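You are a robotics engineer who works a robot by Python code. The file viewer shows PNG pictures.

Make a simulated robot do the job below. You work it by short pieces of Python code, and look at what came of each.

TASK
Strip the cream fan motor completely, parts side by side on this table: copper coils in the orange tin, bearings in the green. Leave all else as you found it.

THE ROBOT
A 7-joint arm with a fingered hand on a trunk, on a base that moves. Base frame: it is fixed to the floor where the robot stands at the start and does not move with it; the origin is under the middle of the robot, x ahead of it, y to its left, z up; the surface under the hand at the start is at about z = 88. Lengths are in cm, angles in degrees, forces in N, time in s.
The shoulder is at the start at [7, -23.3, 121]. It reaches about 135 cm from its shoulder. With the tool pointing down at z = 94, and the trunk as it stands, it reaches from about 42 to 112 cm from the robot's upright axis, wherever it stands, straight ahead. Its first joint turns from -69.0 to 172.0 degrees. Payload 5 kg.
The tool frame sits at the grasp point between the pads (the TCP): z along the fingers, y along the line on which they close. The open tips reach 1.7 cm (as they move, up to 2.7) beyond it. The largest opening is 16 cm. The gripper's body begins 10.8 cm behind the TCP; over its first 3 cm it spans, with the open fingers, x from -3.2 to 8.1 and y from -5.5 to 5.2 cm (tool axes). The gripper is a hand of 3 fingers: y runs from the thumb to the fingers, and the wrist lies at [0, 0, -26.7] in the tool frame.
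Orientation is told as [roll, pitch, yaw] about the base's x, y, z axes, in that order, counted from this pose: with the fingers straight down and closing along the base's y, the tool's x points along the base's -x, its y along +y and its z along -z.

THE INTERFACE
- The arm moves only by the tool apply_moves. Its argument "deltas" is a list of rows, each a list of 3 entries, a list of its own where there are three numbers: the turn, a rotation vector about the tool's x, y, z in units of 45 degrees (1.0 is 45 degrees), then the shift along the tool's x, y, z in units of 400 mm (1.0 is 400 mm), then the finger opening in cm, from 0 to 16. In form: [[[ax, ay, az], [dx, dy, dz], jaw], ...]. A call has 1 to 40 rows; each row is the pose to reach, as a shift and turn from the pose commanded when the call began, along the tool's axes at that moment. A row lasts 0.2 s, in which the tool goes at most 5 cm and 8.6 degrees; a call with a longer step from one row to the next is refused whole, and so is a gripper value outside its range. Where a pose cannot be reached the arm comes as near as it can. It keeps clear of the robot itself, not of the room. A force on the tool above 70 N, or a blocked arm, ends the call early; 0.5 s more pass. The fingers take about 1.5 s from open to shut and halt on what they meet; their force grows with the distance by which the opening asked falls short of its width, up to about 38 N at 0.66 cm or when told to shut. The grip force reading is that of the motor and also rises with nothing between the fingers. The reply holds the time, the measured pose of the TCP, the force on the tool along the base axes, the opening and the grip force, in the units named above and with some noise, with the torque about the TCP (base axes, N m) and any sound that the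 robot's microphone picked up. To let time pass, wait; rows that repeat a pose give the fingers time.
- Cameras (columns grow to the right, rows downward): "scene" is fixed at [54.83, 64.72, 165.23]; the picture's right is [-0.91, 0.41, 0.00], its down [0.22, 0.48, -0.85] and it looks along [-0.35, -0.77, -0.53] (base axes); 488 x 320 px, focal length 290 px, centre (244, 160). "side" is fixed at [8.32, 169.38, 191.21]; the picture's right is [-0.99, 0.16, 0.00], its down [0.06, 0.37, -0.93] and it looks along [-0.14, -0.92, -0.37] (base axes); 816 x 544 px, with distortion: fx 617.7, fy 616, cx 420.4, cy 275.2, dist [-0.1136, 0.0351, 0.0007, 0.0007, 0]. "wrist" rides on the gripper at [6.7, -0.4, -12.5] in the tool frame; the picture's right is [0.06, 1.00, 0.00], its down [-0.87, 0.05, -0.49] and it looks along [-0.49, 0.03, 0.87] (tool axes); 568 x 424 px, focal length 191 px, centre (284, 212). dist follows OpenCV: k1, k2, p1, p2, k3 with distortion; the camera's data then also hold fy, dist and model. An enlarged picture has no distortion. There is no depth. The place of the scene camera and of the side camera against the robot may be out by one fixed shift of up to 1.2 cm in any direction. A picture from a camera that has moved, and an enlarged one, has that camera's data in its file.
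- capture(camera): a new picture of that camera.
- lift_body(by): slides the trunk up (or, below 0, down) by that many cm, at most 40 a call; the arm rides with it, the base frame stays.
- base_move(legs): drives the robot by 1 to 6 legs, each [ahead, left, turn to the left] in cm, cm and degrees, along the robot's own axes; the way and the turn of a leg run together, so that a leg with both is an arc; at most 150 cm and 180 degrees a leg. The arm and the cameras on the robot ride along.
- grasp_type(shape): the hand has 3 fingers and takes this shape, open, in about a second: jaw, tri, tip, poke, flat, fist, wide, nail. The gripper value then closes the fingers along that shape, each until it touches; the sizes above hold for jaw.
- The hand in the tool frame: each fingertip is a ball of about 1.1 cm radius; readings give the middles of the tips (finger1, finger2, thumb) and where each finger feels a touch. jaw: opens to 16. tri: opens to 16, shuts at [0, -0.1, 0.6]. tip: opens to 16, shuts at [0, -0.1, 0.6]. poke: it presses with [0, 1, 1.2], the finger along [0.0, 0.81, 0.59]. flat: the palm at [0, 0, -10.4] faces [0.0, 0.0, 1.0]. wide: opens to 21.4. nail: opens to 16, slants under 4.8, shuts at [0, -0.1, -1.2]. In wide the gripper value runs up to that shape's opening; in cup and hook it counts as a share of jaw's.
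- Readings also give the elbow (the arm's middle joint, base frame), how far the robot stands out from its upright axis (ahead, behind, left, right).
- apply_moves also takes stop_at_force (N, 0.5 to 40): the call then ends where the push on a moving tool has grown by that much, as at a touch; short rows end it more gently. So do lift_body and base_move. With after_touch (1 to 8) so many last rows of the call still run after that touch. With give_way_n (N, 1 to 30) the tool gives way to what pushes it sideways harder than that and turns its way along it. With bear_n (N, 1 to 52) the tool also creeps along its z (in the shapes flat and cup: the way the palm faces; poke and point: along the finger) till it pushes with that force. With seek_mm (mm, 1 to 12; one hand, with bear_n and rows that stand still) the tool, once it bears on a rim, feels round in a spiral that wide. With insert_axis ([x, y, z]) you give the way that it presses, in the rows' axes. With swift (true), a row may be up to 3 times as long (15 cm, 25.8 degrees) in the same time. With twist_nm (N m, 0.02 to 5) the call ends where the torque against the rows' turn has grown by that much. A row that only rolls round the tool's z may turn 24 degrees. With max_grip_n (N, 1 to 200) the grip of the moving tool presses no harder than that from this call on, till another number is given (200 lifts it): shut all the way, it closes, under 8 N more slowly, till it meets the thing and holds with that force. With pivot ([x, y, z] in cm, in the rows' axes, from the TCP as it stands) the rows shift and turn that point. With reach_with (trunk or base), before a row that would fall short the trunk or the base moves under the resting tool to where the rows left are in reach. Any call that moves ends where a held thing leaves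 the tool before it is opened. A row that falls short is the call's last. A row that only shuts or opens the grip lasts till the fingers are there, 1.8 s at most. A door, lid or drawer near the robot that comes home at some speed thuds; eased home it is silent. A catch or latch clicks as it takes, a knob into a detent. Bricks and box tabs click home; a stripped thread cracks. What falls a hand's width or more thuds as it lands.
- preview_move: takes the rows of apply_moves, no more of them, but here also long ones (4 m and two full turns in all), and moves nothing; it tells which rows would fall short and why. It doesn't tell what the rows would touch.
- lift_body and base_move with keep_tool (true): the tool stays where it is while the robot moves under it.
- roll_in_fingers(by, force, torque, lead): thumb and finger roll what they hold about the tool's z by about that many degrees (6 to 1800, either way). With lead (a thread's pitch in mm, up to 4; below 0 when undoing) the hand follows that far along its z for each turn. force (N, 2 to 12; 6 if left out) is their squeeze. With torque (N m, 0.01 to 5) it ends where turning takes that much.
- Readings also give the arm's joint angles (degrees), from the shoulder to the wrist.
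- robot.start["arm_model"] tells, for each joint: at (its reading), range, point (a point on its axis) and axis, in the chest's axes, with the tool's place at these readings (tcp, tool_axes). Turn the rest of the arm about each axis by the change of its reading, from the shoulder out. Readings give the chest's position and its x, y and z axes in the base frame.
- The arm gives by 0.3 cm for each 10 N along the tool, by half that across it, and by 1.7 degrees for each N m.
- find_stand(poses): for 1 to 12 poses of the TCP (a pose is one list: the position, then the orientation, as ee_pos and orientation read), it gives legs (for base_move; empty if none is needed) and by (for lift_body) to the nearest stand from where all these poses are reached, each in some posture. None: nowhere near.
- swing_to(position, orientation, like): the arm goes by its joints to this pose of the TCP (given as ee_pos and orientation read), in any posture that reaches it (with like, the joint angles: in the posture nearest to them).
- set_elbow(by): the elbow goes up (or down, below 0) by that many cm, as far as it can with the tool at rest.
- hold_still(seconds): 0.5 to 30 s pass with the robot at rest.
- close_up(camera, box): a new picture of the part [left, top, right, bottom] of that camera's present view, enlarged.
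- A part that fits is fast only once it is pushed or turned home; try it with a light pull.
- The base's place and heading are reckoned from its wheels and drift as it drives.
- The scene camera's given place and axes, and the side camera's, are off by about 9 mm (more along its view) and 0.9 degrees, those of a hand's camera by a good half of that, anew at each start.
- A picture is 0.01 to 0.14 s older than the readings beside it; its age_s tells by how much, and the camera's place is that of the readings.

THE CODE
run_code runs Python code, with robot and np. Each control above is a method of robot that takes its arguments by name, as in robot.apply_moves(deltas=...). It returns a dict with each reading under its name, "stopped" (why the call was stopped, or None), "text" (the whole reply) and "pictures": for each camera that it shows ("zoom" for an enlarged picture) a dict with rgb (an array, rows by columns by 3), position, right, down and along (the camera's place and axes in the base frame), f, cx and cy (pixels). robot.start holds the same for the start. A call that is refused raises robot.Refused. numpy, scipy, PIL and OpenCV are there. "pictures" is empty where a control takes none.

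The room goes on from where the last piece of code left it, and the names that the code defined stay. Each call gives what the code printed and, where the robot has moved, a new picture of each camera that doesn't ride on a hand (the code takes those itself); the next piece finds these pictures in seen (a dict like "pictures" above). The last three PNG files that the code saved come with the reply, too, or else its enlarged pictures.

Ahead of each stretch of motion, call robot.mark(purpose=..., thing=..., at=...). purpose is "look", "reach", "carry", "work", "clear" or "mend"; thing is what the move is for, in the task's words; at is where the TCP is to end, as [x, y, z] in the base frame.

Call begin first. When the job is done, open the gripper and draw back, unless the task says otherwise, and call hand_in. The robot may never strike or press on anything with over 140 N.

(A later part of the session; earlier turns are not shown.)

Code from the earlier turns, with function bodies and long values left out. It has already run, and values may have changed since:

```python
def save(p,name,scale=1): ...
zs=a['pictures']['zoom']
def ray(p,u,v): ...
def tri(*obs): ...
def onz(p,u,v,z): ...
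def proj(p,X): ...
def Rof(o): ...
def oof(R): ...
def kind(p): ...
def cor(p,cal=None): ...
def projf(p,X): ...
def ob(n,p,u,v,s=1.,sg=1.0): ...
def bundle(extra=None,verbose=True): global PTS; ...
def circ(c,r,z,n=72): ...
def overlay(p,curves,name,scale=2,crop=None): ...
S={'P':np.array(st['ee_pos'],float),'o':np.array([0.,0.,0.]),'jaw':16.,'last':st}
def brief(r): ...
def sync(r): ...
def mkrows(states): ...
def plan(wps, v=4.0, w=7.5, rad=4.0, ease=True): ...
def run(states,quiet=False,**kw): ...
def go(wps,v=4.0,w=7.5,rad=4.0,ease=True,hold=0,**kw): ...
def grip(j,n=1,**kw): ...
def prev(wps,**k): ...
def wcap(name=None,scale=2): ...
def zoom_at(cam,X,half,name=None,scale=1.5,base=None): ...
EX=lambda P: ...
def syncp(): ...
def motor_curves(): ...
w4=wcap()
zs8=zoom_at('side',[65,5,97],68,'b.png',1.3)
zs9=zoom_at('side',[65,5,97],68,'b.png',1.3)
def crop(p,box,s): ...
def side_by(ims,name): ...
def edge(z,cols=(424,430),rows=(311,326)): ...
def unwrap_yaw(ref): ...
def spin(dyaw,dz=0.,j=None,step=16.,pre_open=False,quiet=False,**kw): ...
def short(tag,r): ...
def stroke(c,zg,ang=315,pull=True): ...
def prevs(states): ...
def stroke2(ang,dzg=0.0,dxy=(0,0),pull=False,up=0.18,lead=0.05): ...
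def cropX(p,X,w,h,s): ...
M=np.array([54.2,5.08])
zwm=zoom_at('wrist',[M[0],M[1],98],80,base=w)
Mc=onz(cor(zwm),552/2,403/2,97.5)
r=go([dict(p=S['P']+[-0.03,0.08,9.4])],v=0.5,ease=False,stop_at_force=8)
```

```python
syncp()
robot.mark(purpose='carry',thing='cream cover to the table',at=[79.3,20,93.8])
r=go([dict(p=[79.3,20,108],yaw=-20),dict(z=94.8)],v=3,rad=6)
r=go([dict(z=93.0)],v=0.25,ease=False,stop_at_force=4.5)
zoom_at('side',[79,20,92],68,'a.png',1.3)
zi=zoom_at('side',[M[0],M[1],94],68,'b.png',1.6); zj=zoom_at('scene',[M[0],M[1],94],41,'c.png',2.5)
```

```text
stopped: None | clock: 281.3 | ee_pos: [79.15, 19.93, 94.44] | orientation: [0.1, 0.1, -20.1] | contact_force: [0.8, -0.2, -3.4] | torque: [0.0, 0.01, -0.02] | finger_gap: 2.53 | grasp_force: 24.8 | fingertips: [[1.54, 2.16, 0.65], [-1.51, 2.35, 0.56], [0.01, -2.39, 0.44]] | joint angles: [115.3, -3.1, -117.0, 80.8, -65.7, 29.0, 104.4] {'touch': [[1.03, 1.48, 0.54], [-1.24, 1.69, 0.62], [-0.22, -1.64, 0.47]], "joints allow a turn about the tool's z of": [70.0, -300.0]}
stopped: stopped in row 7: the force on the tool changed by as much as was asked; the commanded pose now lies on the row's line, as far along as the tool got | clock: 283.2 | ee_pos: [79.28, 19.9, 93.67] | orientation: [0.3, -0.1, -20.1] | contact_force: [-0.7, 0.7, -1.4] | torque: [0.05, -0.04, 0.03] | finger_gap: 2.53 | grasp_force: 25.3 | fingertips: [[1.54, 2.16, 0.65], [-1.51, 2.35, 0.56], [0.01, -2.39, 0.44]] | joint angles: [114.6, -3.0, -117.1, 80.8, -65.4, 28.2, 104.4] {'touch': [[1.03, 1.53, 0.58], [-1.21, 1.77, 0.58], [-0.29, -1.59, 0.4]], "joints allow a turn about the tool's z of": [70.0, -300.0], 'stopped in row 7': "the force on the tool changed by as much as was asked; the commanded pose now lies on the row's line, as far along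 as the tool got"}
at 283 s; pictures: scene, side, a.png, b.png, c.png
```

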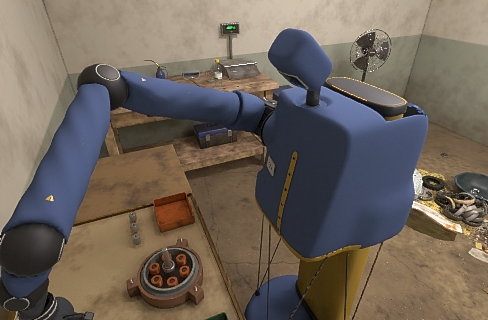

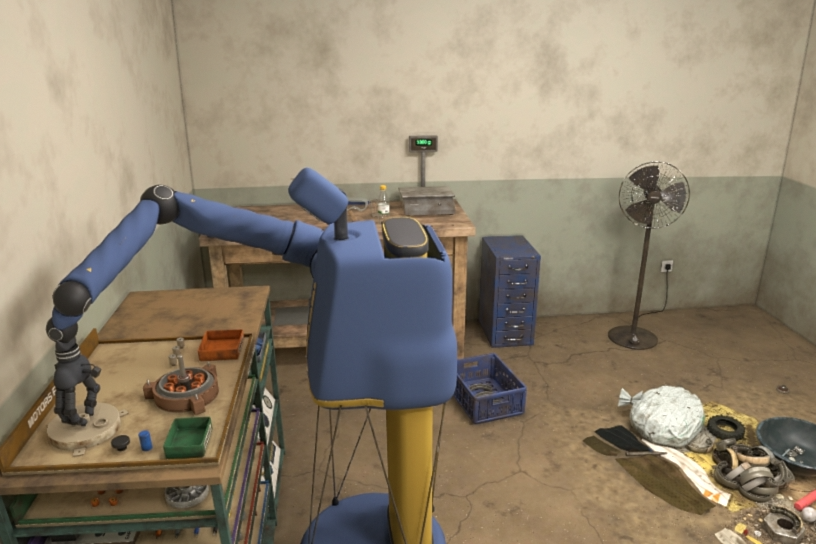

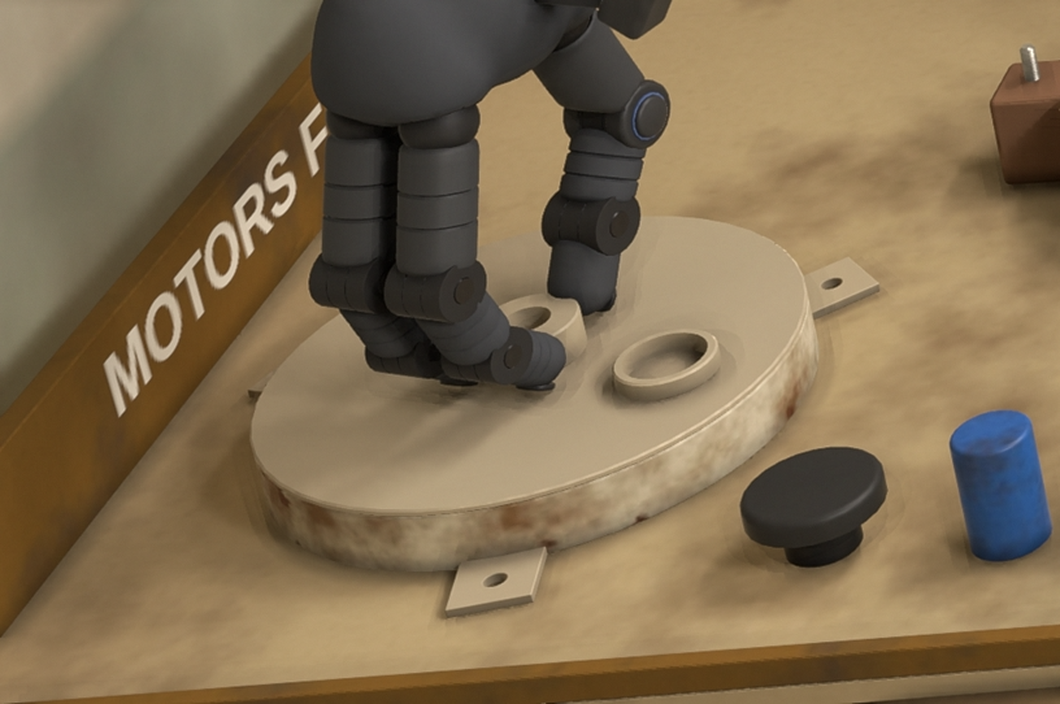

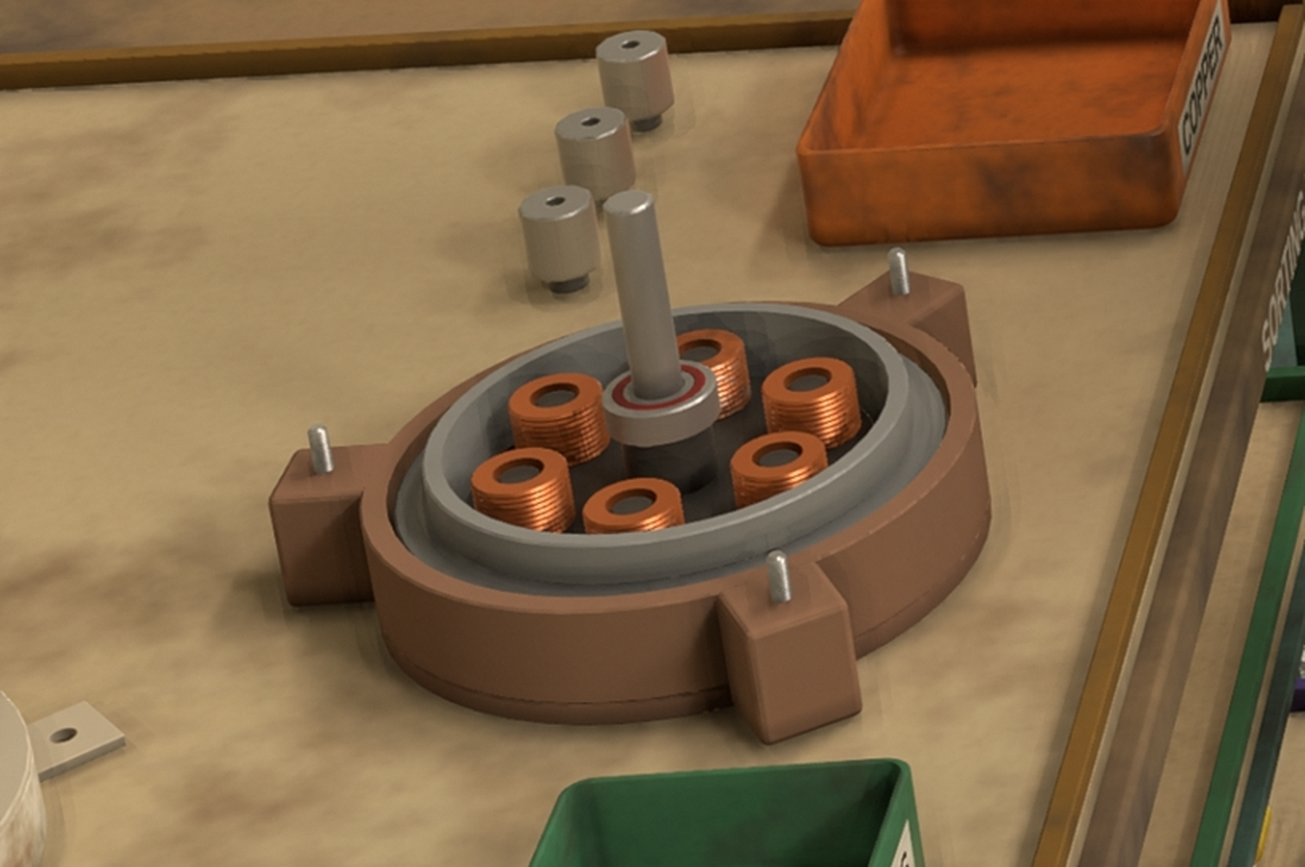

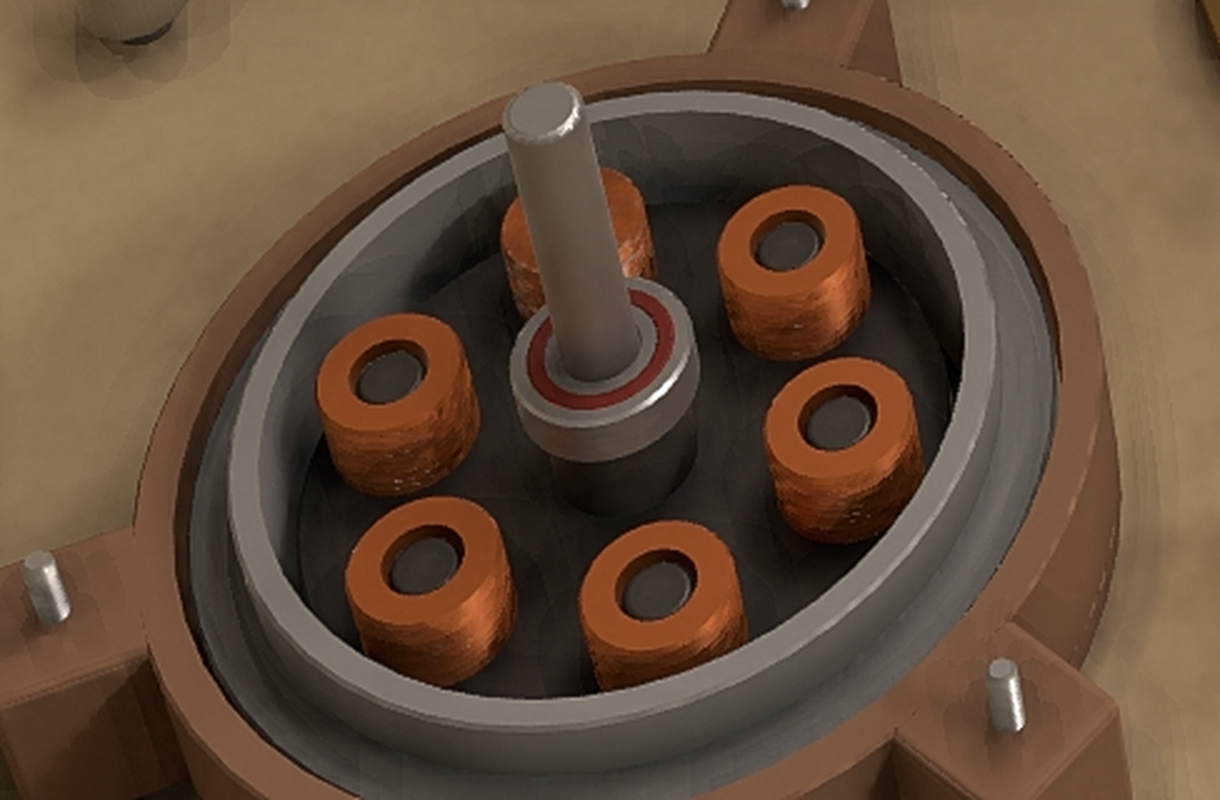

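```python
ci,cj=cor(zi),cor(zj)
P2={'c1':((554,394),(389,371)),'c2':((519,469),(422,559)),'c3':((631,500),(657,583)),'c4':((778,453),(837,416)),'c5':((808,377),(787,240)),'brg':((658,386),(600,348)),'shaft':((629,203),(543,110)),'sA':((317,431),(38,560)),'sB':((777,556),(1001,667))}
T={}
for k,(a,b) in P2.items():
    T[k],e=tri((ci,a[0]/1.6,a[1]/1.6),(cj,b[0]/2.5,b[1]/2.5)); d=T[k][:2]-M; print(k,T[k],e,np.hypot(*d).round(2),np.degrees(np.arctan2(d[1],d[0])).round(1))
```

```text
c1 [58.18  2.67 94.14] [0.0, 0.0] 4.65 -31.2
c2 [58.28  7.22 94.12] [0.03, 0.03] 4.61 27.7
c3 [54.33  9.61 94.13] [0.0, 0.0] 4.53 88.4
c4 [50.32  7.29 94.06] [0.02, 0.02] 4.47 150.3
c5 [50.22  2.76 94.12] [0.04, 0.04] 4.61 -149.8
brg [54.27  5.02 95.51] [0.01, 0.01] 0.09 -40.6
shaft [ 54.29   4.87 102.15] [0.02, 0.02] 0.23 -66.8
sA [64.94  4.64 94.56] [0.03, 0.03] 10.75 -2.3
sB [48.95 14.34 94.63] [0.0, 0.0] 10.64 119.6
at 283 s; pictures: none, as the robot has not moved
```

```python
M=np.array([54.25,4.97])
CO=[M+4.6*np.array([np.cos(a),np.sin(a)]) for a in np.radians(-31.0+60*np.arange(6))]
cs2=[circ(M,7.3,94.6),circ(M,6.8,94.6),circ(M,7.3,93.2),circ(M,8.3,93.0),circ(M,8.5,93.2),circ(M,9.35,93.2),circ(M,1.75,95.5),circ(M,1.75,94.5),circ(M,1.4,92.0),circ(M,6.5,92.0)]
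for c in CO: cs2+=[circ(c,1.4,94.12),circ(c,1.4,92.0)]
overlay(zi,cs2,'a.png',2.2,crop=(140,110,660,480)); overlay(zj,cs2,'b.png',2.6)
```

```text
at 283 s; pictures: a.png, b.png
```

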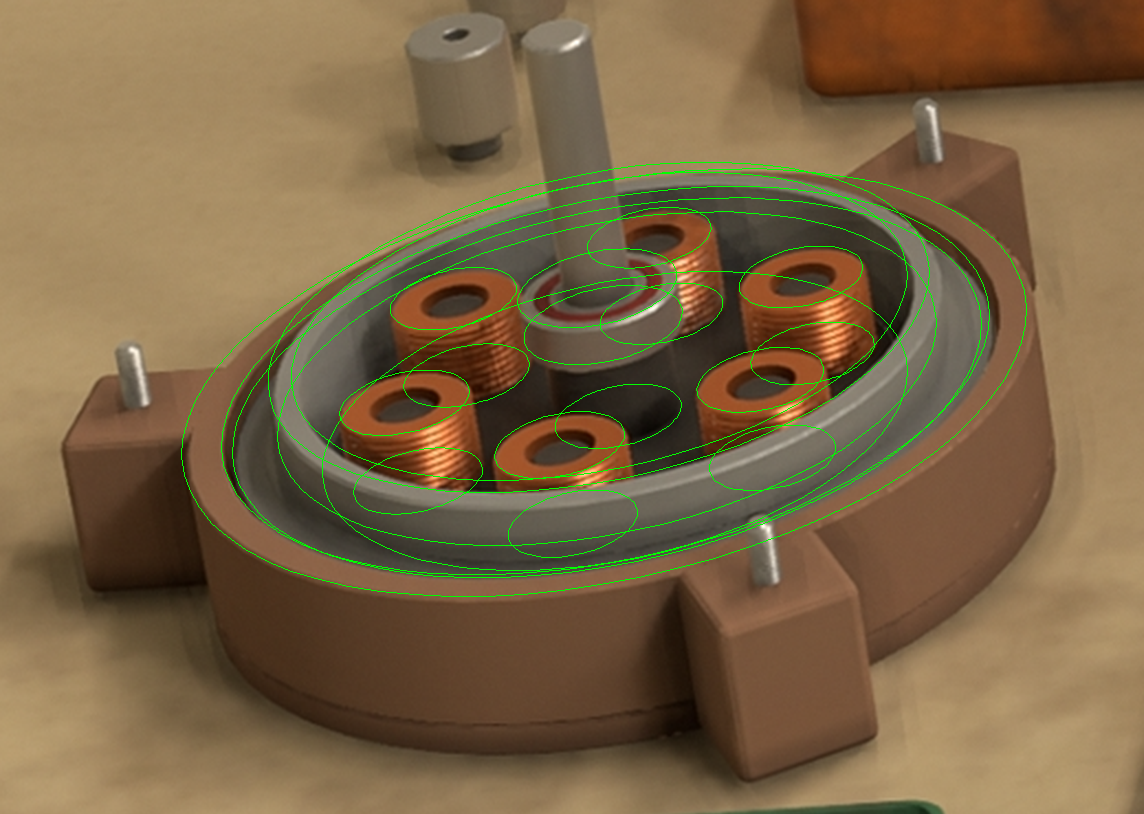

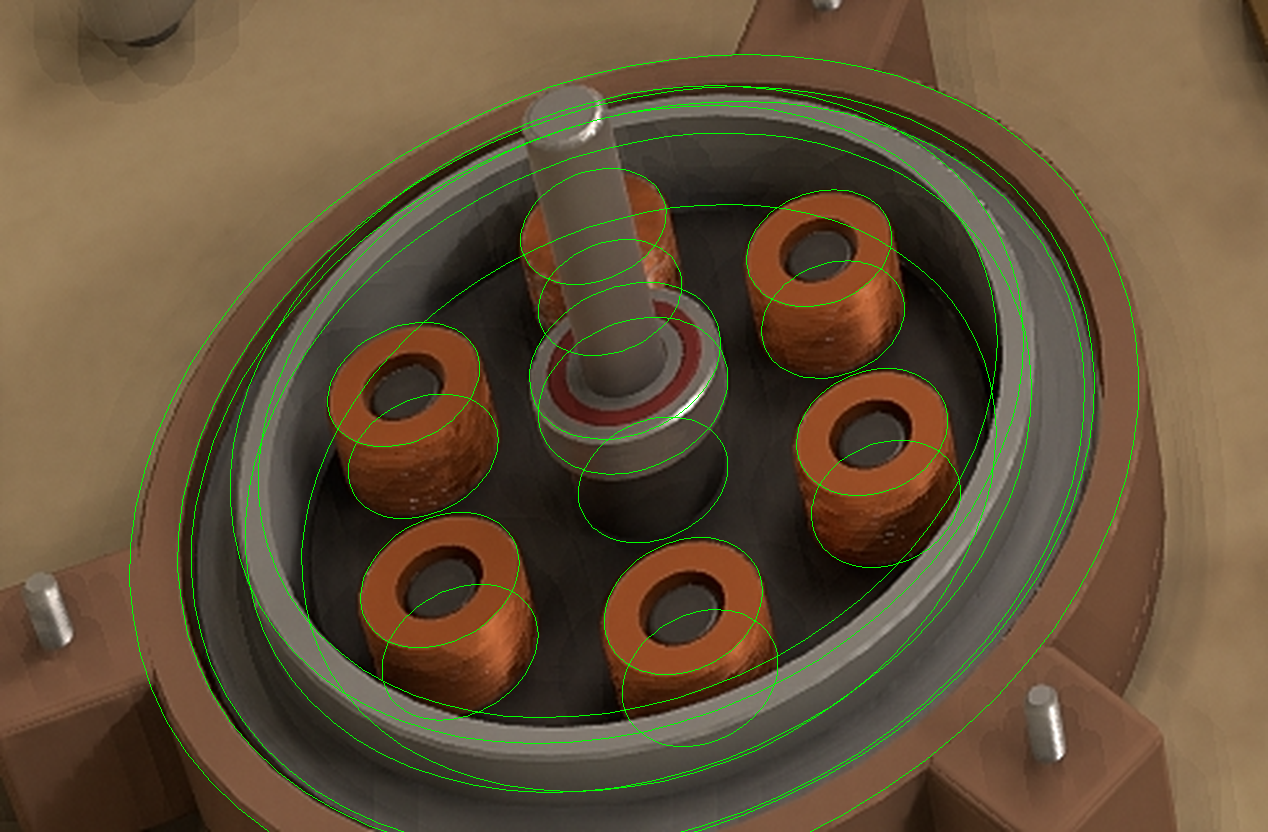

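```python
def ontool(p,u,v,P,o,x):
    R=Rof(o); oo,d=ray(cor(p),u,v); oo=R.T@(oo-np.array(P)); d=R.T@d
    return (oo+d*(x-oo[0])/d[0]).round(2)
P9,o9=[65.13,4.49,97.83],[0.1,0.1,85.5]
print('gap1.5')
for n,(u,v),x in [('th tip',(497,338),0),('th k1',(440,305),-1.3),('th k2',(358,232),-1.5),('f tip',(572,355),-1.5),('f k1',(611,330),-2.8),('f k2',(637,245),-2.9),('f base',(585,105),-1.5),('th base',(392,103),0)]:
    print(n,ontool(zs9,u/1.3,v/1.3,P9,o9,x))
P8,o8=[64.87,4.85,98.16],[-0.2,0.2,-64.5]
print('gap3.8')
for n,(u,v),x in [('th tip',(628,308),0),('th k1',(654,264),1.3),('th k2',(700,172),1.5),('f tip',(481,374),1.5),('f k1',(423,356),2.8),('f k2',(372,278),2.9),('f base',(403,122),1.5)]:
    print(n,ontool(zs8,u/1.3,v/1.3,P8,o8,x))
print('wrist gap 4.7')
P4,o4=[64.93,4.69,99.44],[0.1,0,0]
for n,(u,v),x in [('th k1',(425,385),1.3),('th k2',(283,432),1.5),('f k1',(722,357),2.8),('f k2',(833,414),2.9)]:
    print(n,ontool(w4,u/2,v/2,P4,o4,x))
save(zs9,'a.png',1.8)
```

```text
gap1.5
th tip [ 0.   -1.61  0.53]
th k1 [-1.3  -2.95 -1.81]
th k2 [-1.5  -5.39 -5.31]
f tip [-1.5   1.82  0.53]
f k1 [-2.8   4.04 -1.3 ]
f k2 [-2.9   5.67 -5.12]
f base [ -1.5    4.1  -10.58]
th base [  0.    -3.81 -10.14]
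gap3.8
th tip [-0.   -3.29  0.44]
th k1 [ 1.3  -4.35 -1.86]
th k2 [ 1.5  -6.6  -5.43]
f tip [1.5  2.56 0.75]
f k1 [ 2.8   4.54 -1.39]
f k2 [ 2.9   5.71 -5.28]
f base [  1.5    3.47 -10.71]
wrist gap 4.7
th k1 [ 1.3  -4.82 -1.73]
th k2 [ 1.5  -6.98 -5.38]
f k1 [ 2.8   4.8  -1.26]
f k2 [ 2.9   6.   -5.28]
at 283 s; pictures: a.png
```

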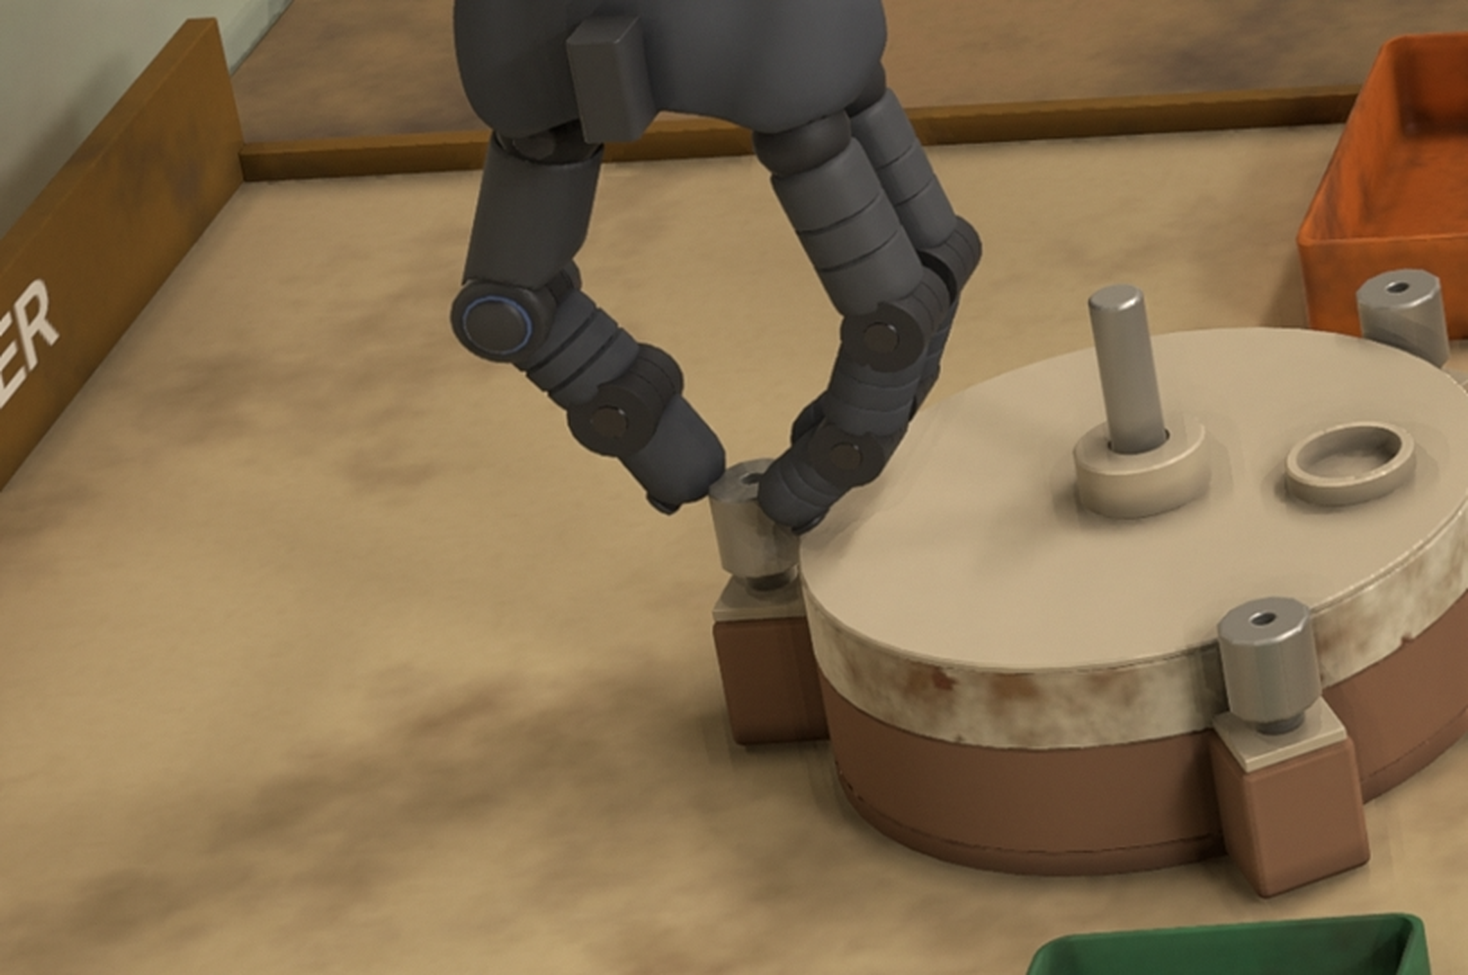

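```python
robot.mark(purpose='clear',thing='cream cover',at=[79.3,20,99])
r=grip(4.8,quiet=True)
robot.mark(purpose='reach',thing='upper bearing on the shaft',at=[M[0],M[1]-0.15,95.7])
r=go([dict(z=100,r=3),dict(p=[62,9.5,107.5],yaw=-5),dict(p=[M[0],M[1]-0.15,107.5],yaw=-1,r=2.5),dict(z=98)],rad=5)
w=wcap(); zwm=zoom_at('wrist',[M[0],M[1],95],110,base=w); 
cs3=[circ(M,1.75,95.5),circ(M,7.3,94.25),circ(M,6.8,94.25)]+[circ(c,1.4,94.12) for c in CO]
overlay(zwm,cs3,'a.png',2)
```

```text
stopped: None | clock: 288.0 | ee_pos: [54.41, 4.96, 98.05] | orientation: [-0.1, 0.3, -1.1] | contact_force: [-0.1, -0.3, -0.6] | torque: [0.01, 0.01, -0.01] | finger_gap: 4.87 | grasp_force: 0.0 | fingertips: [[1.53, 3.58, 0.6], [-1.5, 3.39, 0.58], [0.06, -3.59, 0.48]] | joint angles: [122.9, 15.8, -108.6, 125.4, -64.4, 20.7, 110.0] {"joints allow a turn about the tool's z of": [60.0, -290.0]}
at 288 s; pictures: scene, side, a.png
```

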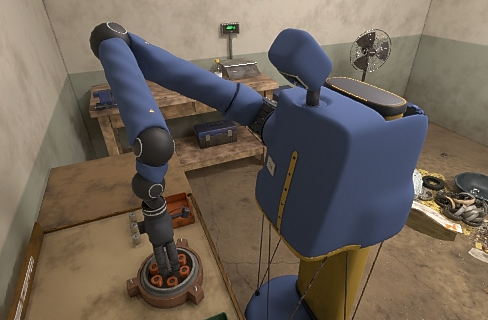

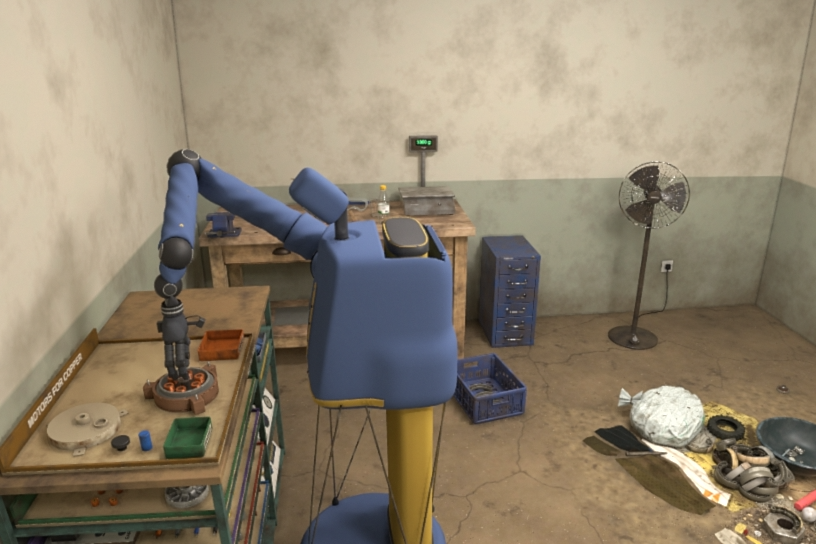

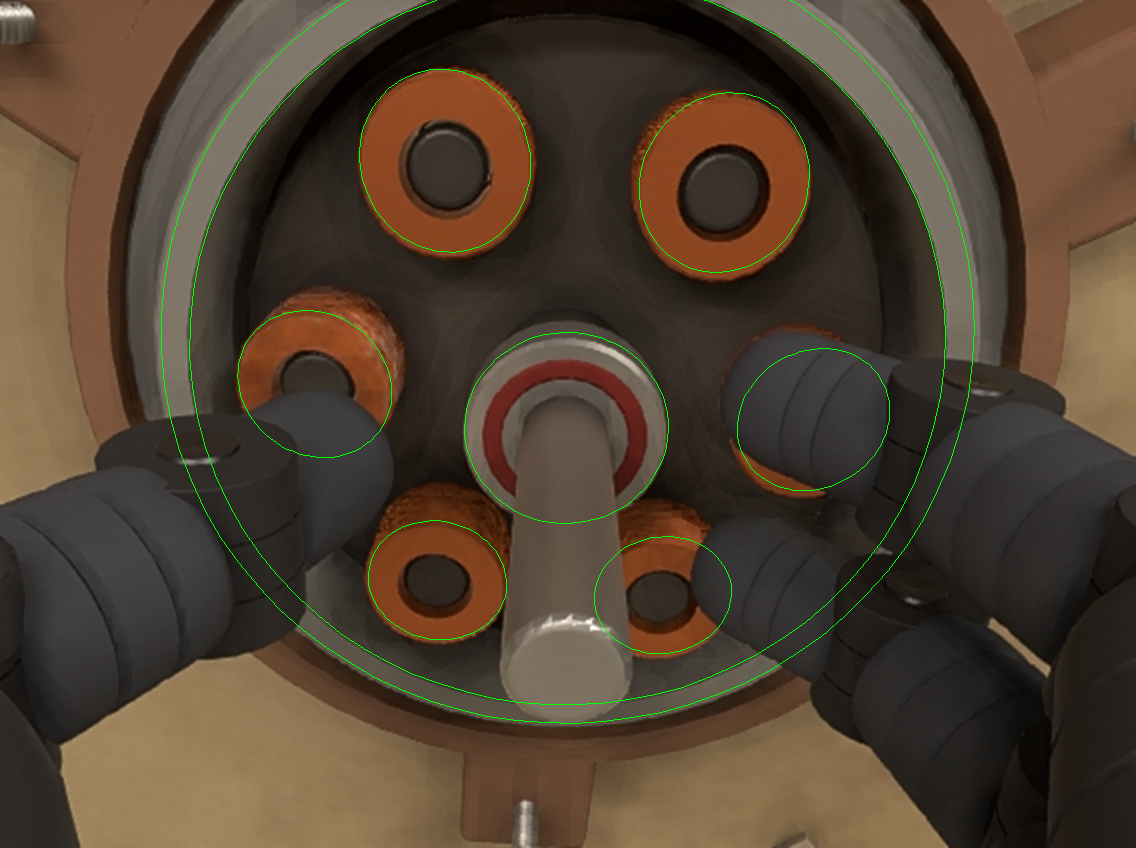

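```python
syncp()
r=go([dict(p=[54.25,4.85,96.3],j=4.1)],v=1.2,quiet=True); short('down',r)
r=go([dict(z=S['P'][2]-(r['ee_pos'][2]-95.65))],v=0.25,ease=False,stop_at_force=2.0)
r=grip(0,n=2,max_grip_n=22)
robot.mark(purpose='work',thing='upper bearing: pull it off the shaft',at=[54.25,4.85,104.5])
r=go([dict(z=S['P'][2]+1.8)],v=0.3,ease=False,stop_at_force=18)
zoom_at('wrist',[M[0],M[1],96],90,'a.png',1.5,base=wcap())
zoom_at('side',[M[0],M[1],95],68,'b.png',1.3)
```

```text
down  289.0 [54.05, 4.74, 96.42] [-0.1, 0.3, -1.1] F [0.1, -0.5, 0.3] T [0.01, 0.0, 0.01] gap 3.91 g 0.1 j7 110.4 
stopped: stopped in row 4: the force on the tool changed by as much as was asked; the commanded pose now lies on the row's line, as far along as the tool got | clock: 290.3 | ee_pos: [54.19, 4.65, 95.88] | orientation: [-0.1, 0.3, -1.1] | contact_force: [0.2, -0.8, -0.7] | torque: [0.03, 0.01, -0.01] | finger_gap: 4.14 | grasp_force: 0.1 | fingertips: [[1.47, 3.1, 0.69], [-1.48, 3.11, 0.58], [0.0, -3.18, 0.49]] | joint angles: [121.2, 15.7, -109.3, 126.0, -64.3, 18.4, 110.4] {'touch': [None, None, [0.45, -3.6, 1.78]], "joints allow a turn about the tool's z of": [60.0, -290.0], 'stopped in row 4': "the force on the tool changed by as much as was asked; the commanded pose now lies on the row's line, as far along as the tool got"}
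stopped: None | clock: 292.0 | ee_pos: [53.94, 4.73, 95.96] | orientation: [0.0, 0.3, -1.1] | contact_force: [-2.0, 3.2, 0.6] | torque: [0.02, 0.03, 0.01] | finger_gap: 2.63 | grasp_force: 22.3 | fingertips: [[1.5, 1.63, 0.52], [-1.56, 2.4, 0.59], [-0.01, -2.27, 0.24]] | joint angles: [121.1, 15.7, -109.3, 126.0, -64.2, 18.4, 110.4] {'mean force': [-0.48, 1.36, 0.49], 'touch': [[0.91, 1.13, 0.42], [-1.32, 1.72, 0.53], [-0.33, -1.52, 0.24]], "joints allow a turn about the tool's z of": [60.0, -290.0]}
stopped: None | clock: 293.8 | ee_pos: [54.14, 4.75, 97.62] | orientation: [0.0, 0.3, -1.1] | contact_force: [-0.8, 2.4, -1.5] | torque: [0.0, 0.0, -0.02] | finger_gap: 2.62 | grasp_force: 22.0 | fingertips: [[1.53, 1.49, 0.55], [-1.56, 2.4, 0.59], [-0.01, -2.27, 0.24]] | joint angles: [122.2, 16.1, -108.2, 125.9, -64.9, 20.1, 110.3] {'touch': [[0.9, 1.02, 0.58], [-1.3, 1.75, 0.63], [-0.3, -1.45, 0.25]], "joints allow a turn about the tool's z of": [60.0, -280.0]}
at 294 s; pictures: scene, side, a.png, b.png
```

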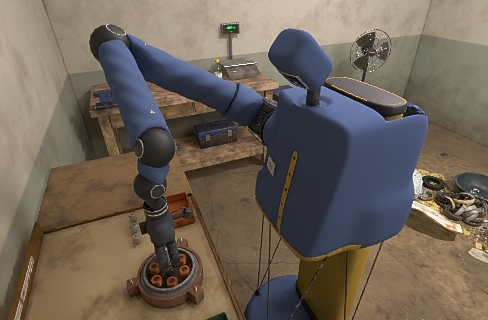

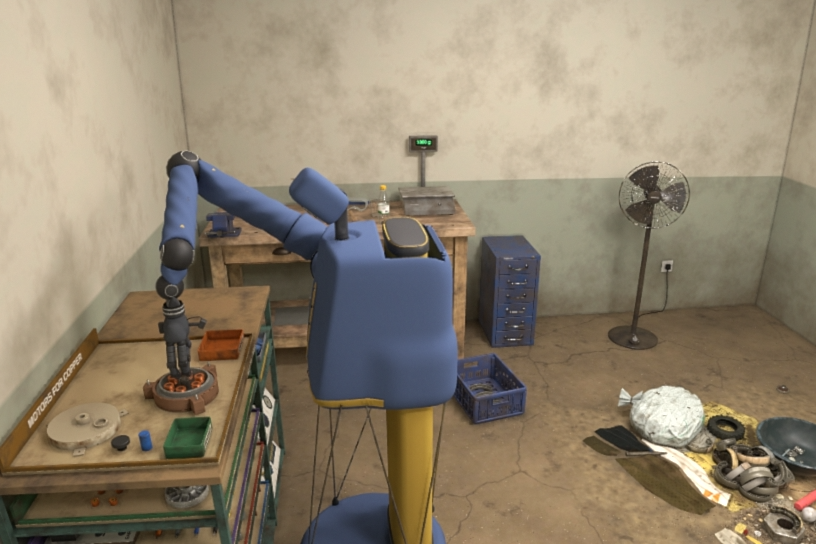

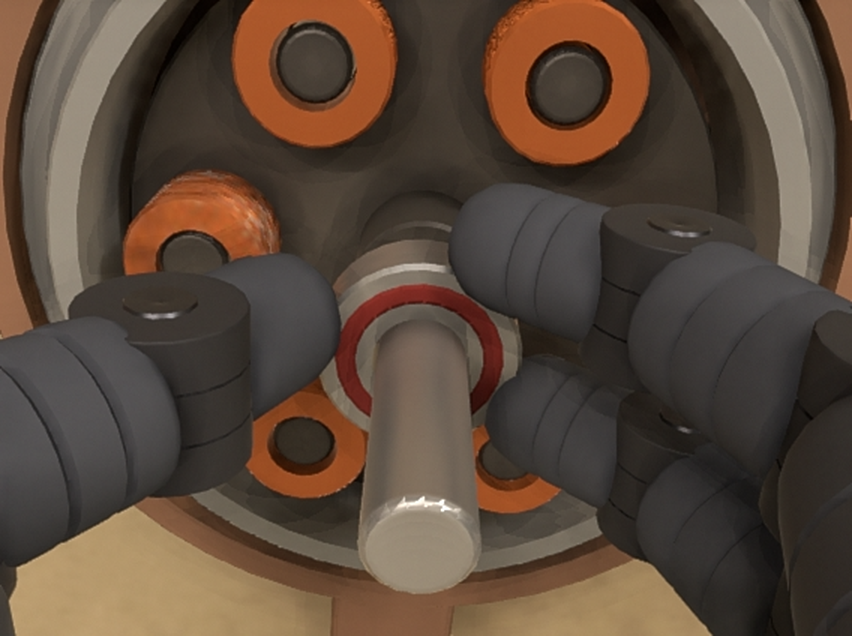

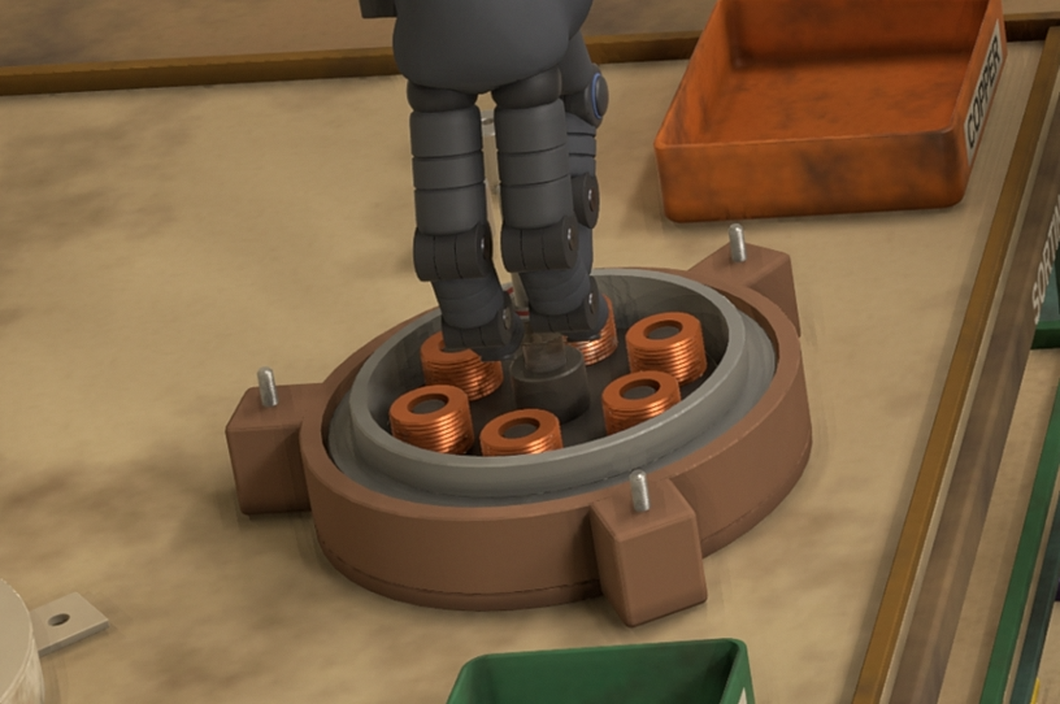

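```python
r=go([dict(p=S['P']+[-0.03,0.12,1.0]),dict(p=S['P']+[-0.03,0.15,7.4])],v=0.5,ease=False,stop_at_force=8)
zoom_at('wrist',S['P']-[0,0,1],90,'a.png',1.5,base=wcap())
zoom_at('side',S['P'],68,'b.png',1.3)
w=wcap(); print(S['P'])
```

```text
stopped: None | clock: 297.2 | ee_pos: [53.96, 4.8, 105.22] | orientation: [-0.1, 0.3, -1.1] | contact_force: [-0.6, -0.1, 0.4] | torque: [0.01, 0.01, 0.01] | finger_gap: 2.52 | grasp_force: 22.1 | fingertips: [[1.53, 1.49, 0.55], [-1.56, 2.4, 0.59], [0.08, -2.39, 0.3]] | joint angles: [127.4, 17.5, -104.4, 124.3, -67.2, 27.9, 108.9] {'touch': [[0.93, 1.0, 0.49], [-1.29, 1.7, 0.54], [-0.32, -1.52, 0.21]], "joints allow a turn about the tool's z of": [60.0, -280.0]}
[ 54.16   4.8  105.08]
at 297 s; pictures: scene, side, a.png, b.png
```

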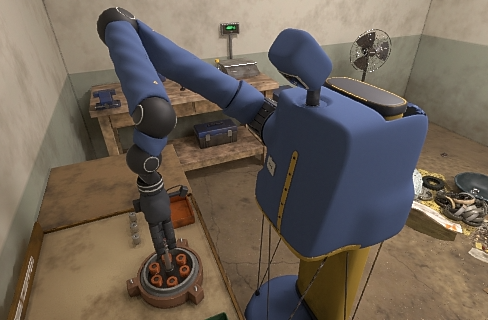

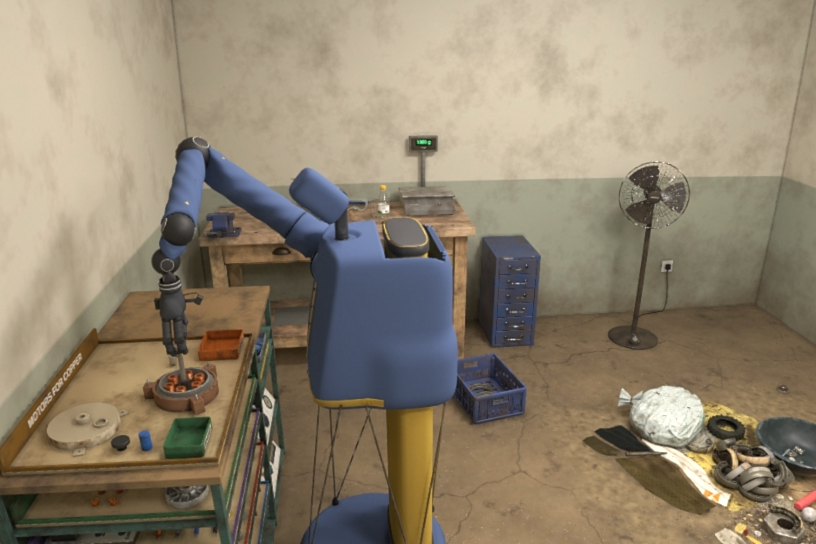

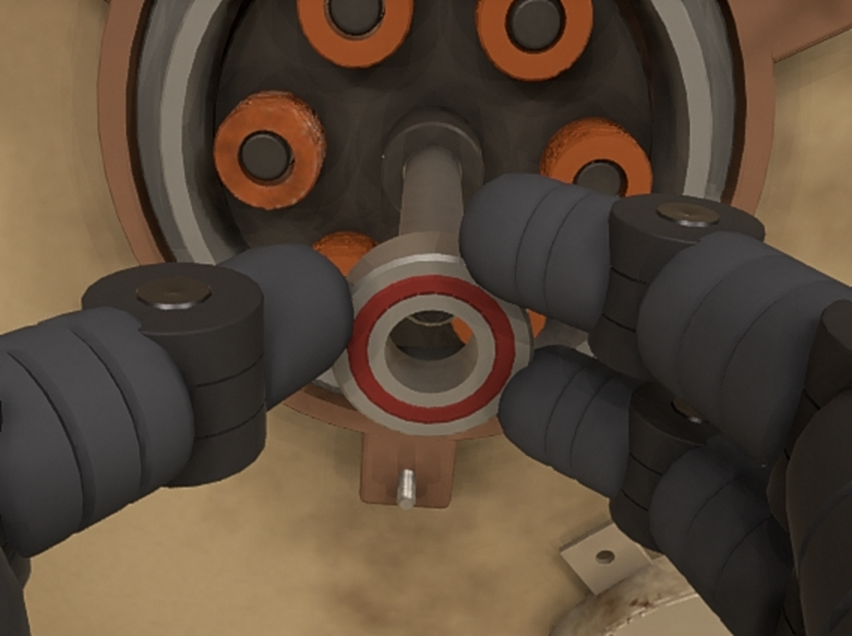

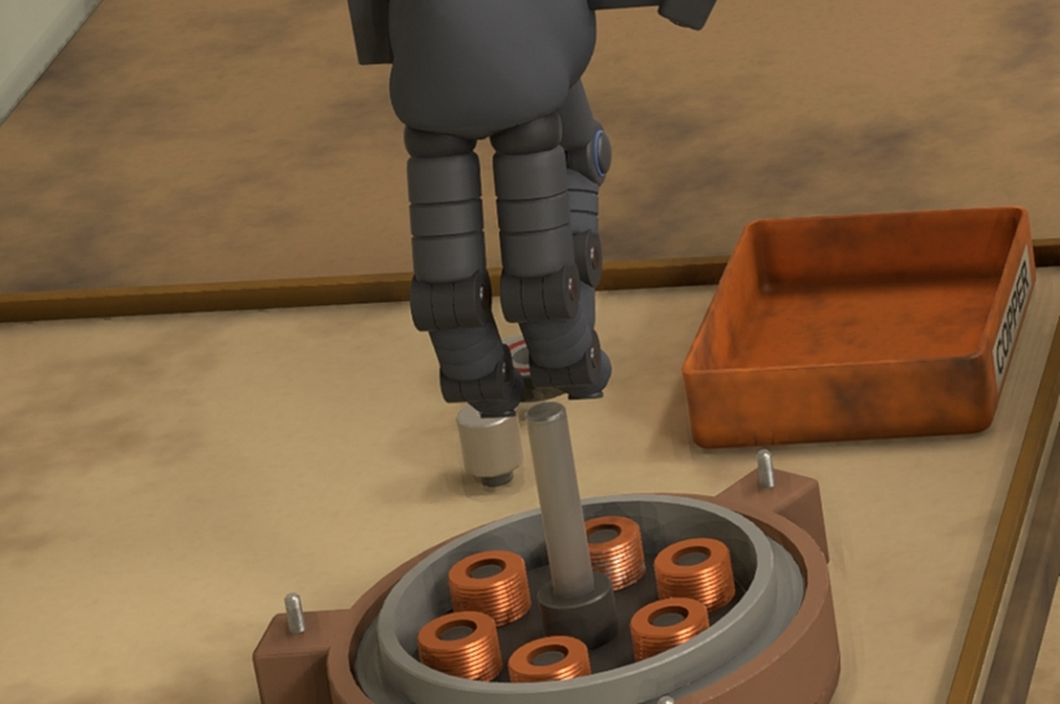

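```python
def rect(c,hx,hy,ang,z):
    a=np.radians(ang); R2=np.array([[np.cos(a),-np.sin(a)],[np.sin(a),np.cos(a)]])
    p=np.array([[hx,hy],[-hx,hy],[-hx,-hy],[hx,-hy],[hx,hy]])@R2.T+c
    return np.c_[p,np.full(5,z)]
cz=cor(zs)
g=[onz(cz,u/1.5,v/1.5,92.75) for u,v in [(675,506),(801,499),(779,594),(635,604)]]; print(g)
o_=[onz(cz,u/1.5,v/1.5,92.7) for u,v in [(762,275),(790,207),(915,201),(899,267)]]; print(o_)
G=np.mean(g,0)[:2]; O=np.mean(o_,0)[:2]; print(G,O)
cv=[rect(G,5.2,6.4,-2,92.75),rect(G,5.0,6.2,-2,89.4),rect(O,6.6,7.2,-2,92.7),rect(O,6.4,7.0,-2,89.4)]
overlay(w,cv,'a.png',2.2)
zg=zoom_at('side',[G[0],G[1],91],68); overlay(zg,cv,'b.png',1.3)
zo=zoom_at('scene',[O[0],O[1],91],41); overlay(zo,cv,'c.png',2)
```

```text
[array([53.54, 22.91, 92.75]), array([43.72, 23.35, 92.75]), array([43.29, 35.64, 92.75]), array([53.7 , 35.33, 92.75])]
[array([ 53.77, -15.49,  92.7 ]), array([ 53.61, -30.07,  92.7 ]), array([ 40.93, -29.67,  92.7 ]), array([ 40.79, -15.28,  92.7 ])]
[48.5625 29.3075] [ 47.275  -22.6275]
at 297 s; pictures: a.png, b.png, c.png
```

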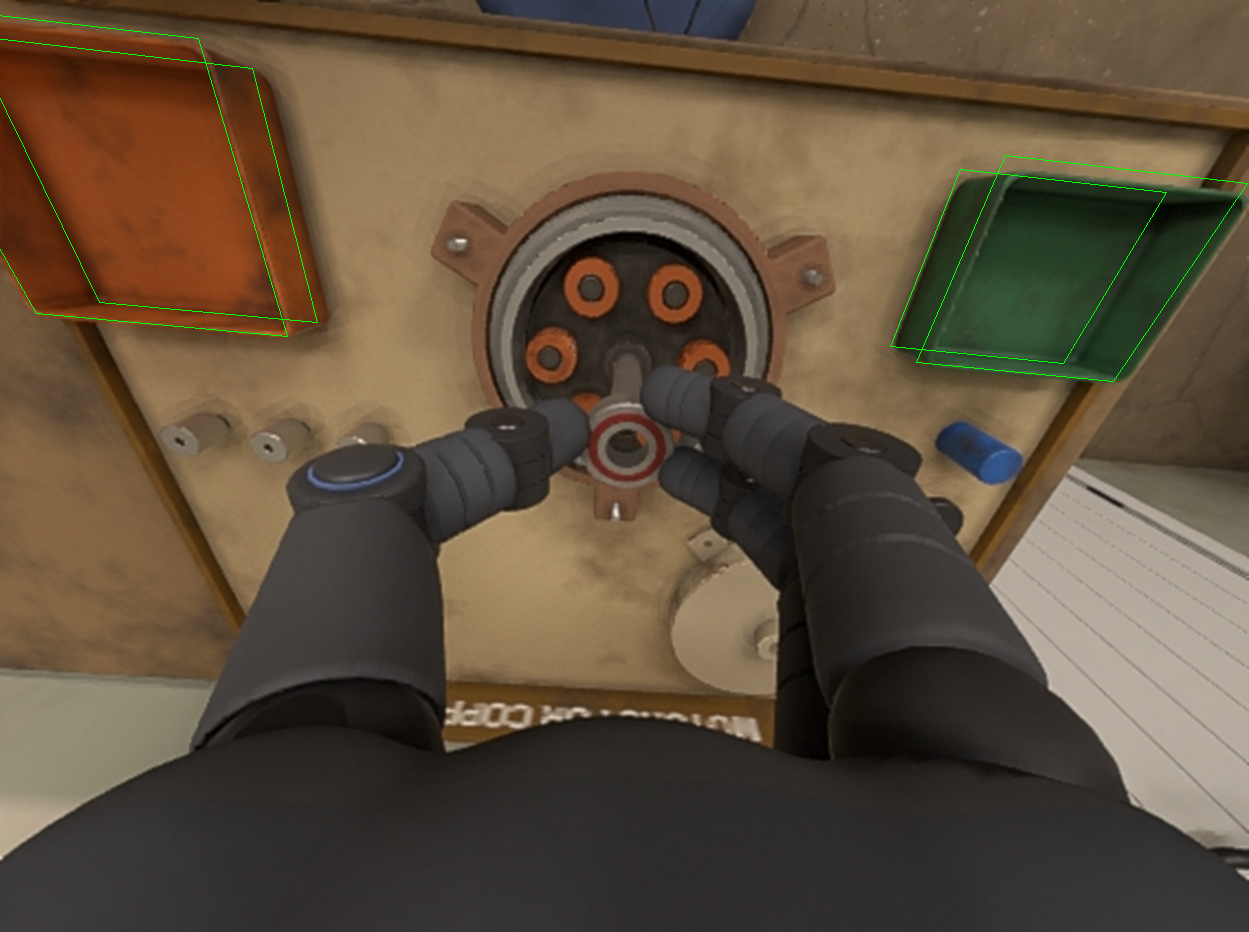

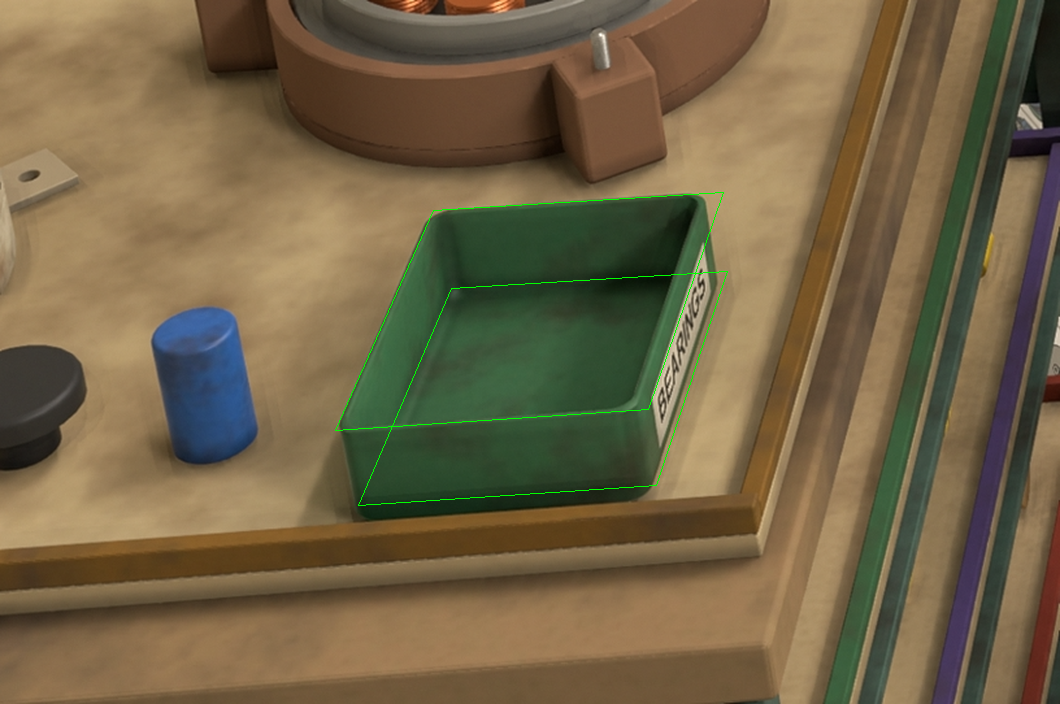

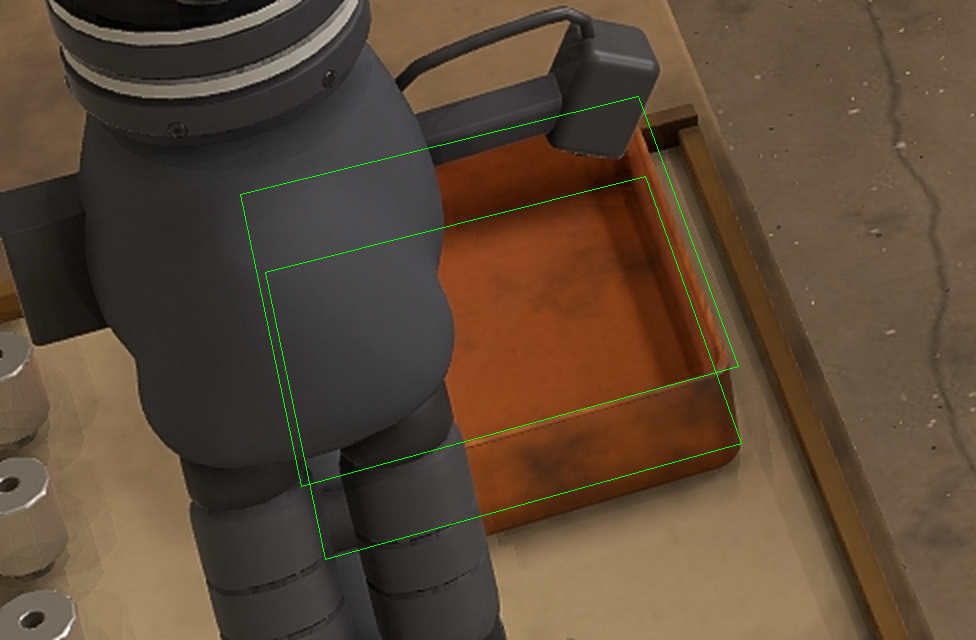

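```python
syncp()
robot.mark(purpose='carry',thing='upper bearing into the green tin',at=[50.2,29.25,91.2])
r=go([dict(p=[50.2,29.25,105],yaw=0),dict(z=95.5)],rad=7,quiet=True); short('over',r)
syncp()
r=go([dict(p=[50.2,29.25,93.5]),dict(z=90.7)],v=0.5,ease=False,stop_at_force=2.5)
zoom_at('wrist',S['P']-[0,0,1],150,'a.png',1.5,base=wcap())
zoom_at('side',S['P'],68,'b.png',1.3)
```

```text
over  300.5 [50.39, 29.06, 95.23] [-0.1, -0.2, 0.1] F [-0.1, 0.6, -0.1] T [0.01, 0.03, -0.01] gap 2.56 g 21.8 j7 118.5 
stopped: stopped in row 10: the force on the tool changed by as much as was asked; the commanded pose now lies on the row's line, as far along as the tool got | clock: 303.2 | ee_pos: [50.16, 29.68, 91.15] | orientation: [-0.1, -0.2, 0.1] | contact_force: [-0.4, 0.1, 0.9] | torque: [0.0, -0.01, -0.04] | finger_gap: 2.58 | grasp_force: 22.7 | fingertips: [[1.49, 1.37, 0.5], [-1.45, 2.31, 0.58], [0.08, -2.39, 0.3]] | joint angles: [117.2, -10.7, -106.4, 107.4, -61.7, 18.8, 119.0] {'touch': [[0.93, 1.04, 0.52], [-1.31, 1.64, 0.56], [-0.31, -1.55, 0.31]], "joints allow a turn about the tool's z of": [60.0, -150.0], 'stopped in row 10': "the force on the tool changed by as much as was asked; the commanded pose now lies on the row's line, as far along as the tool got"}
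at 303 s; pictures: scene, side, a.png, b.png
```

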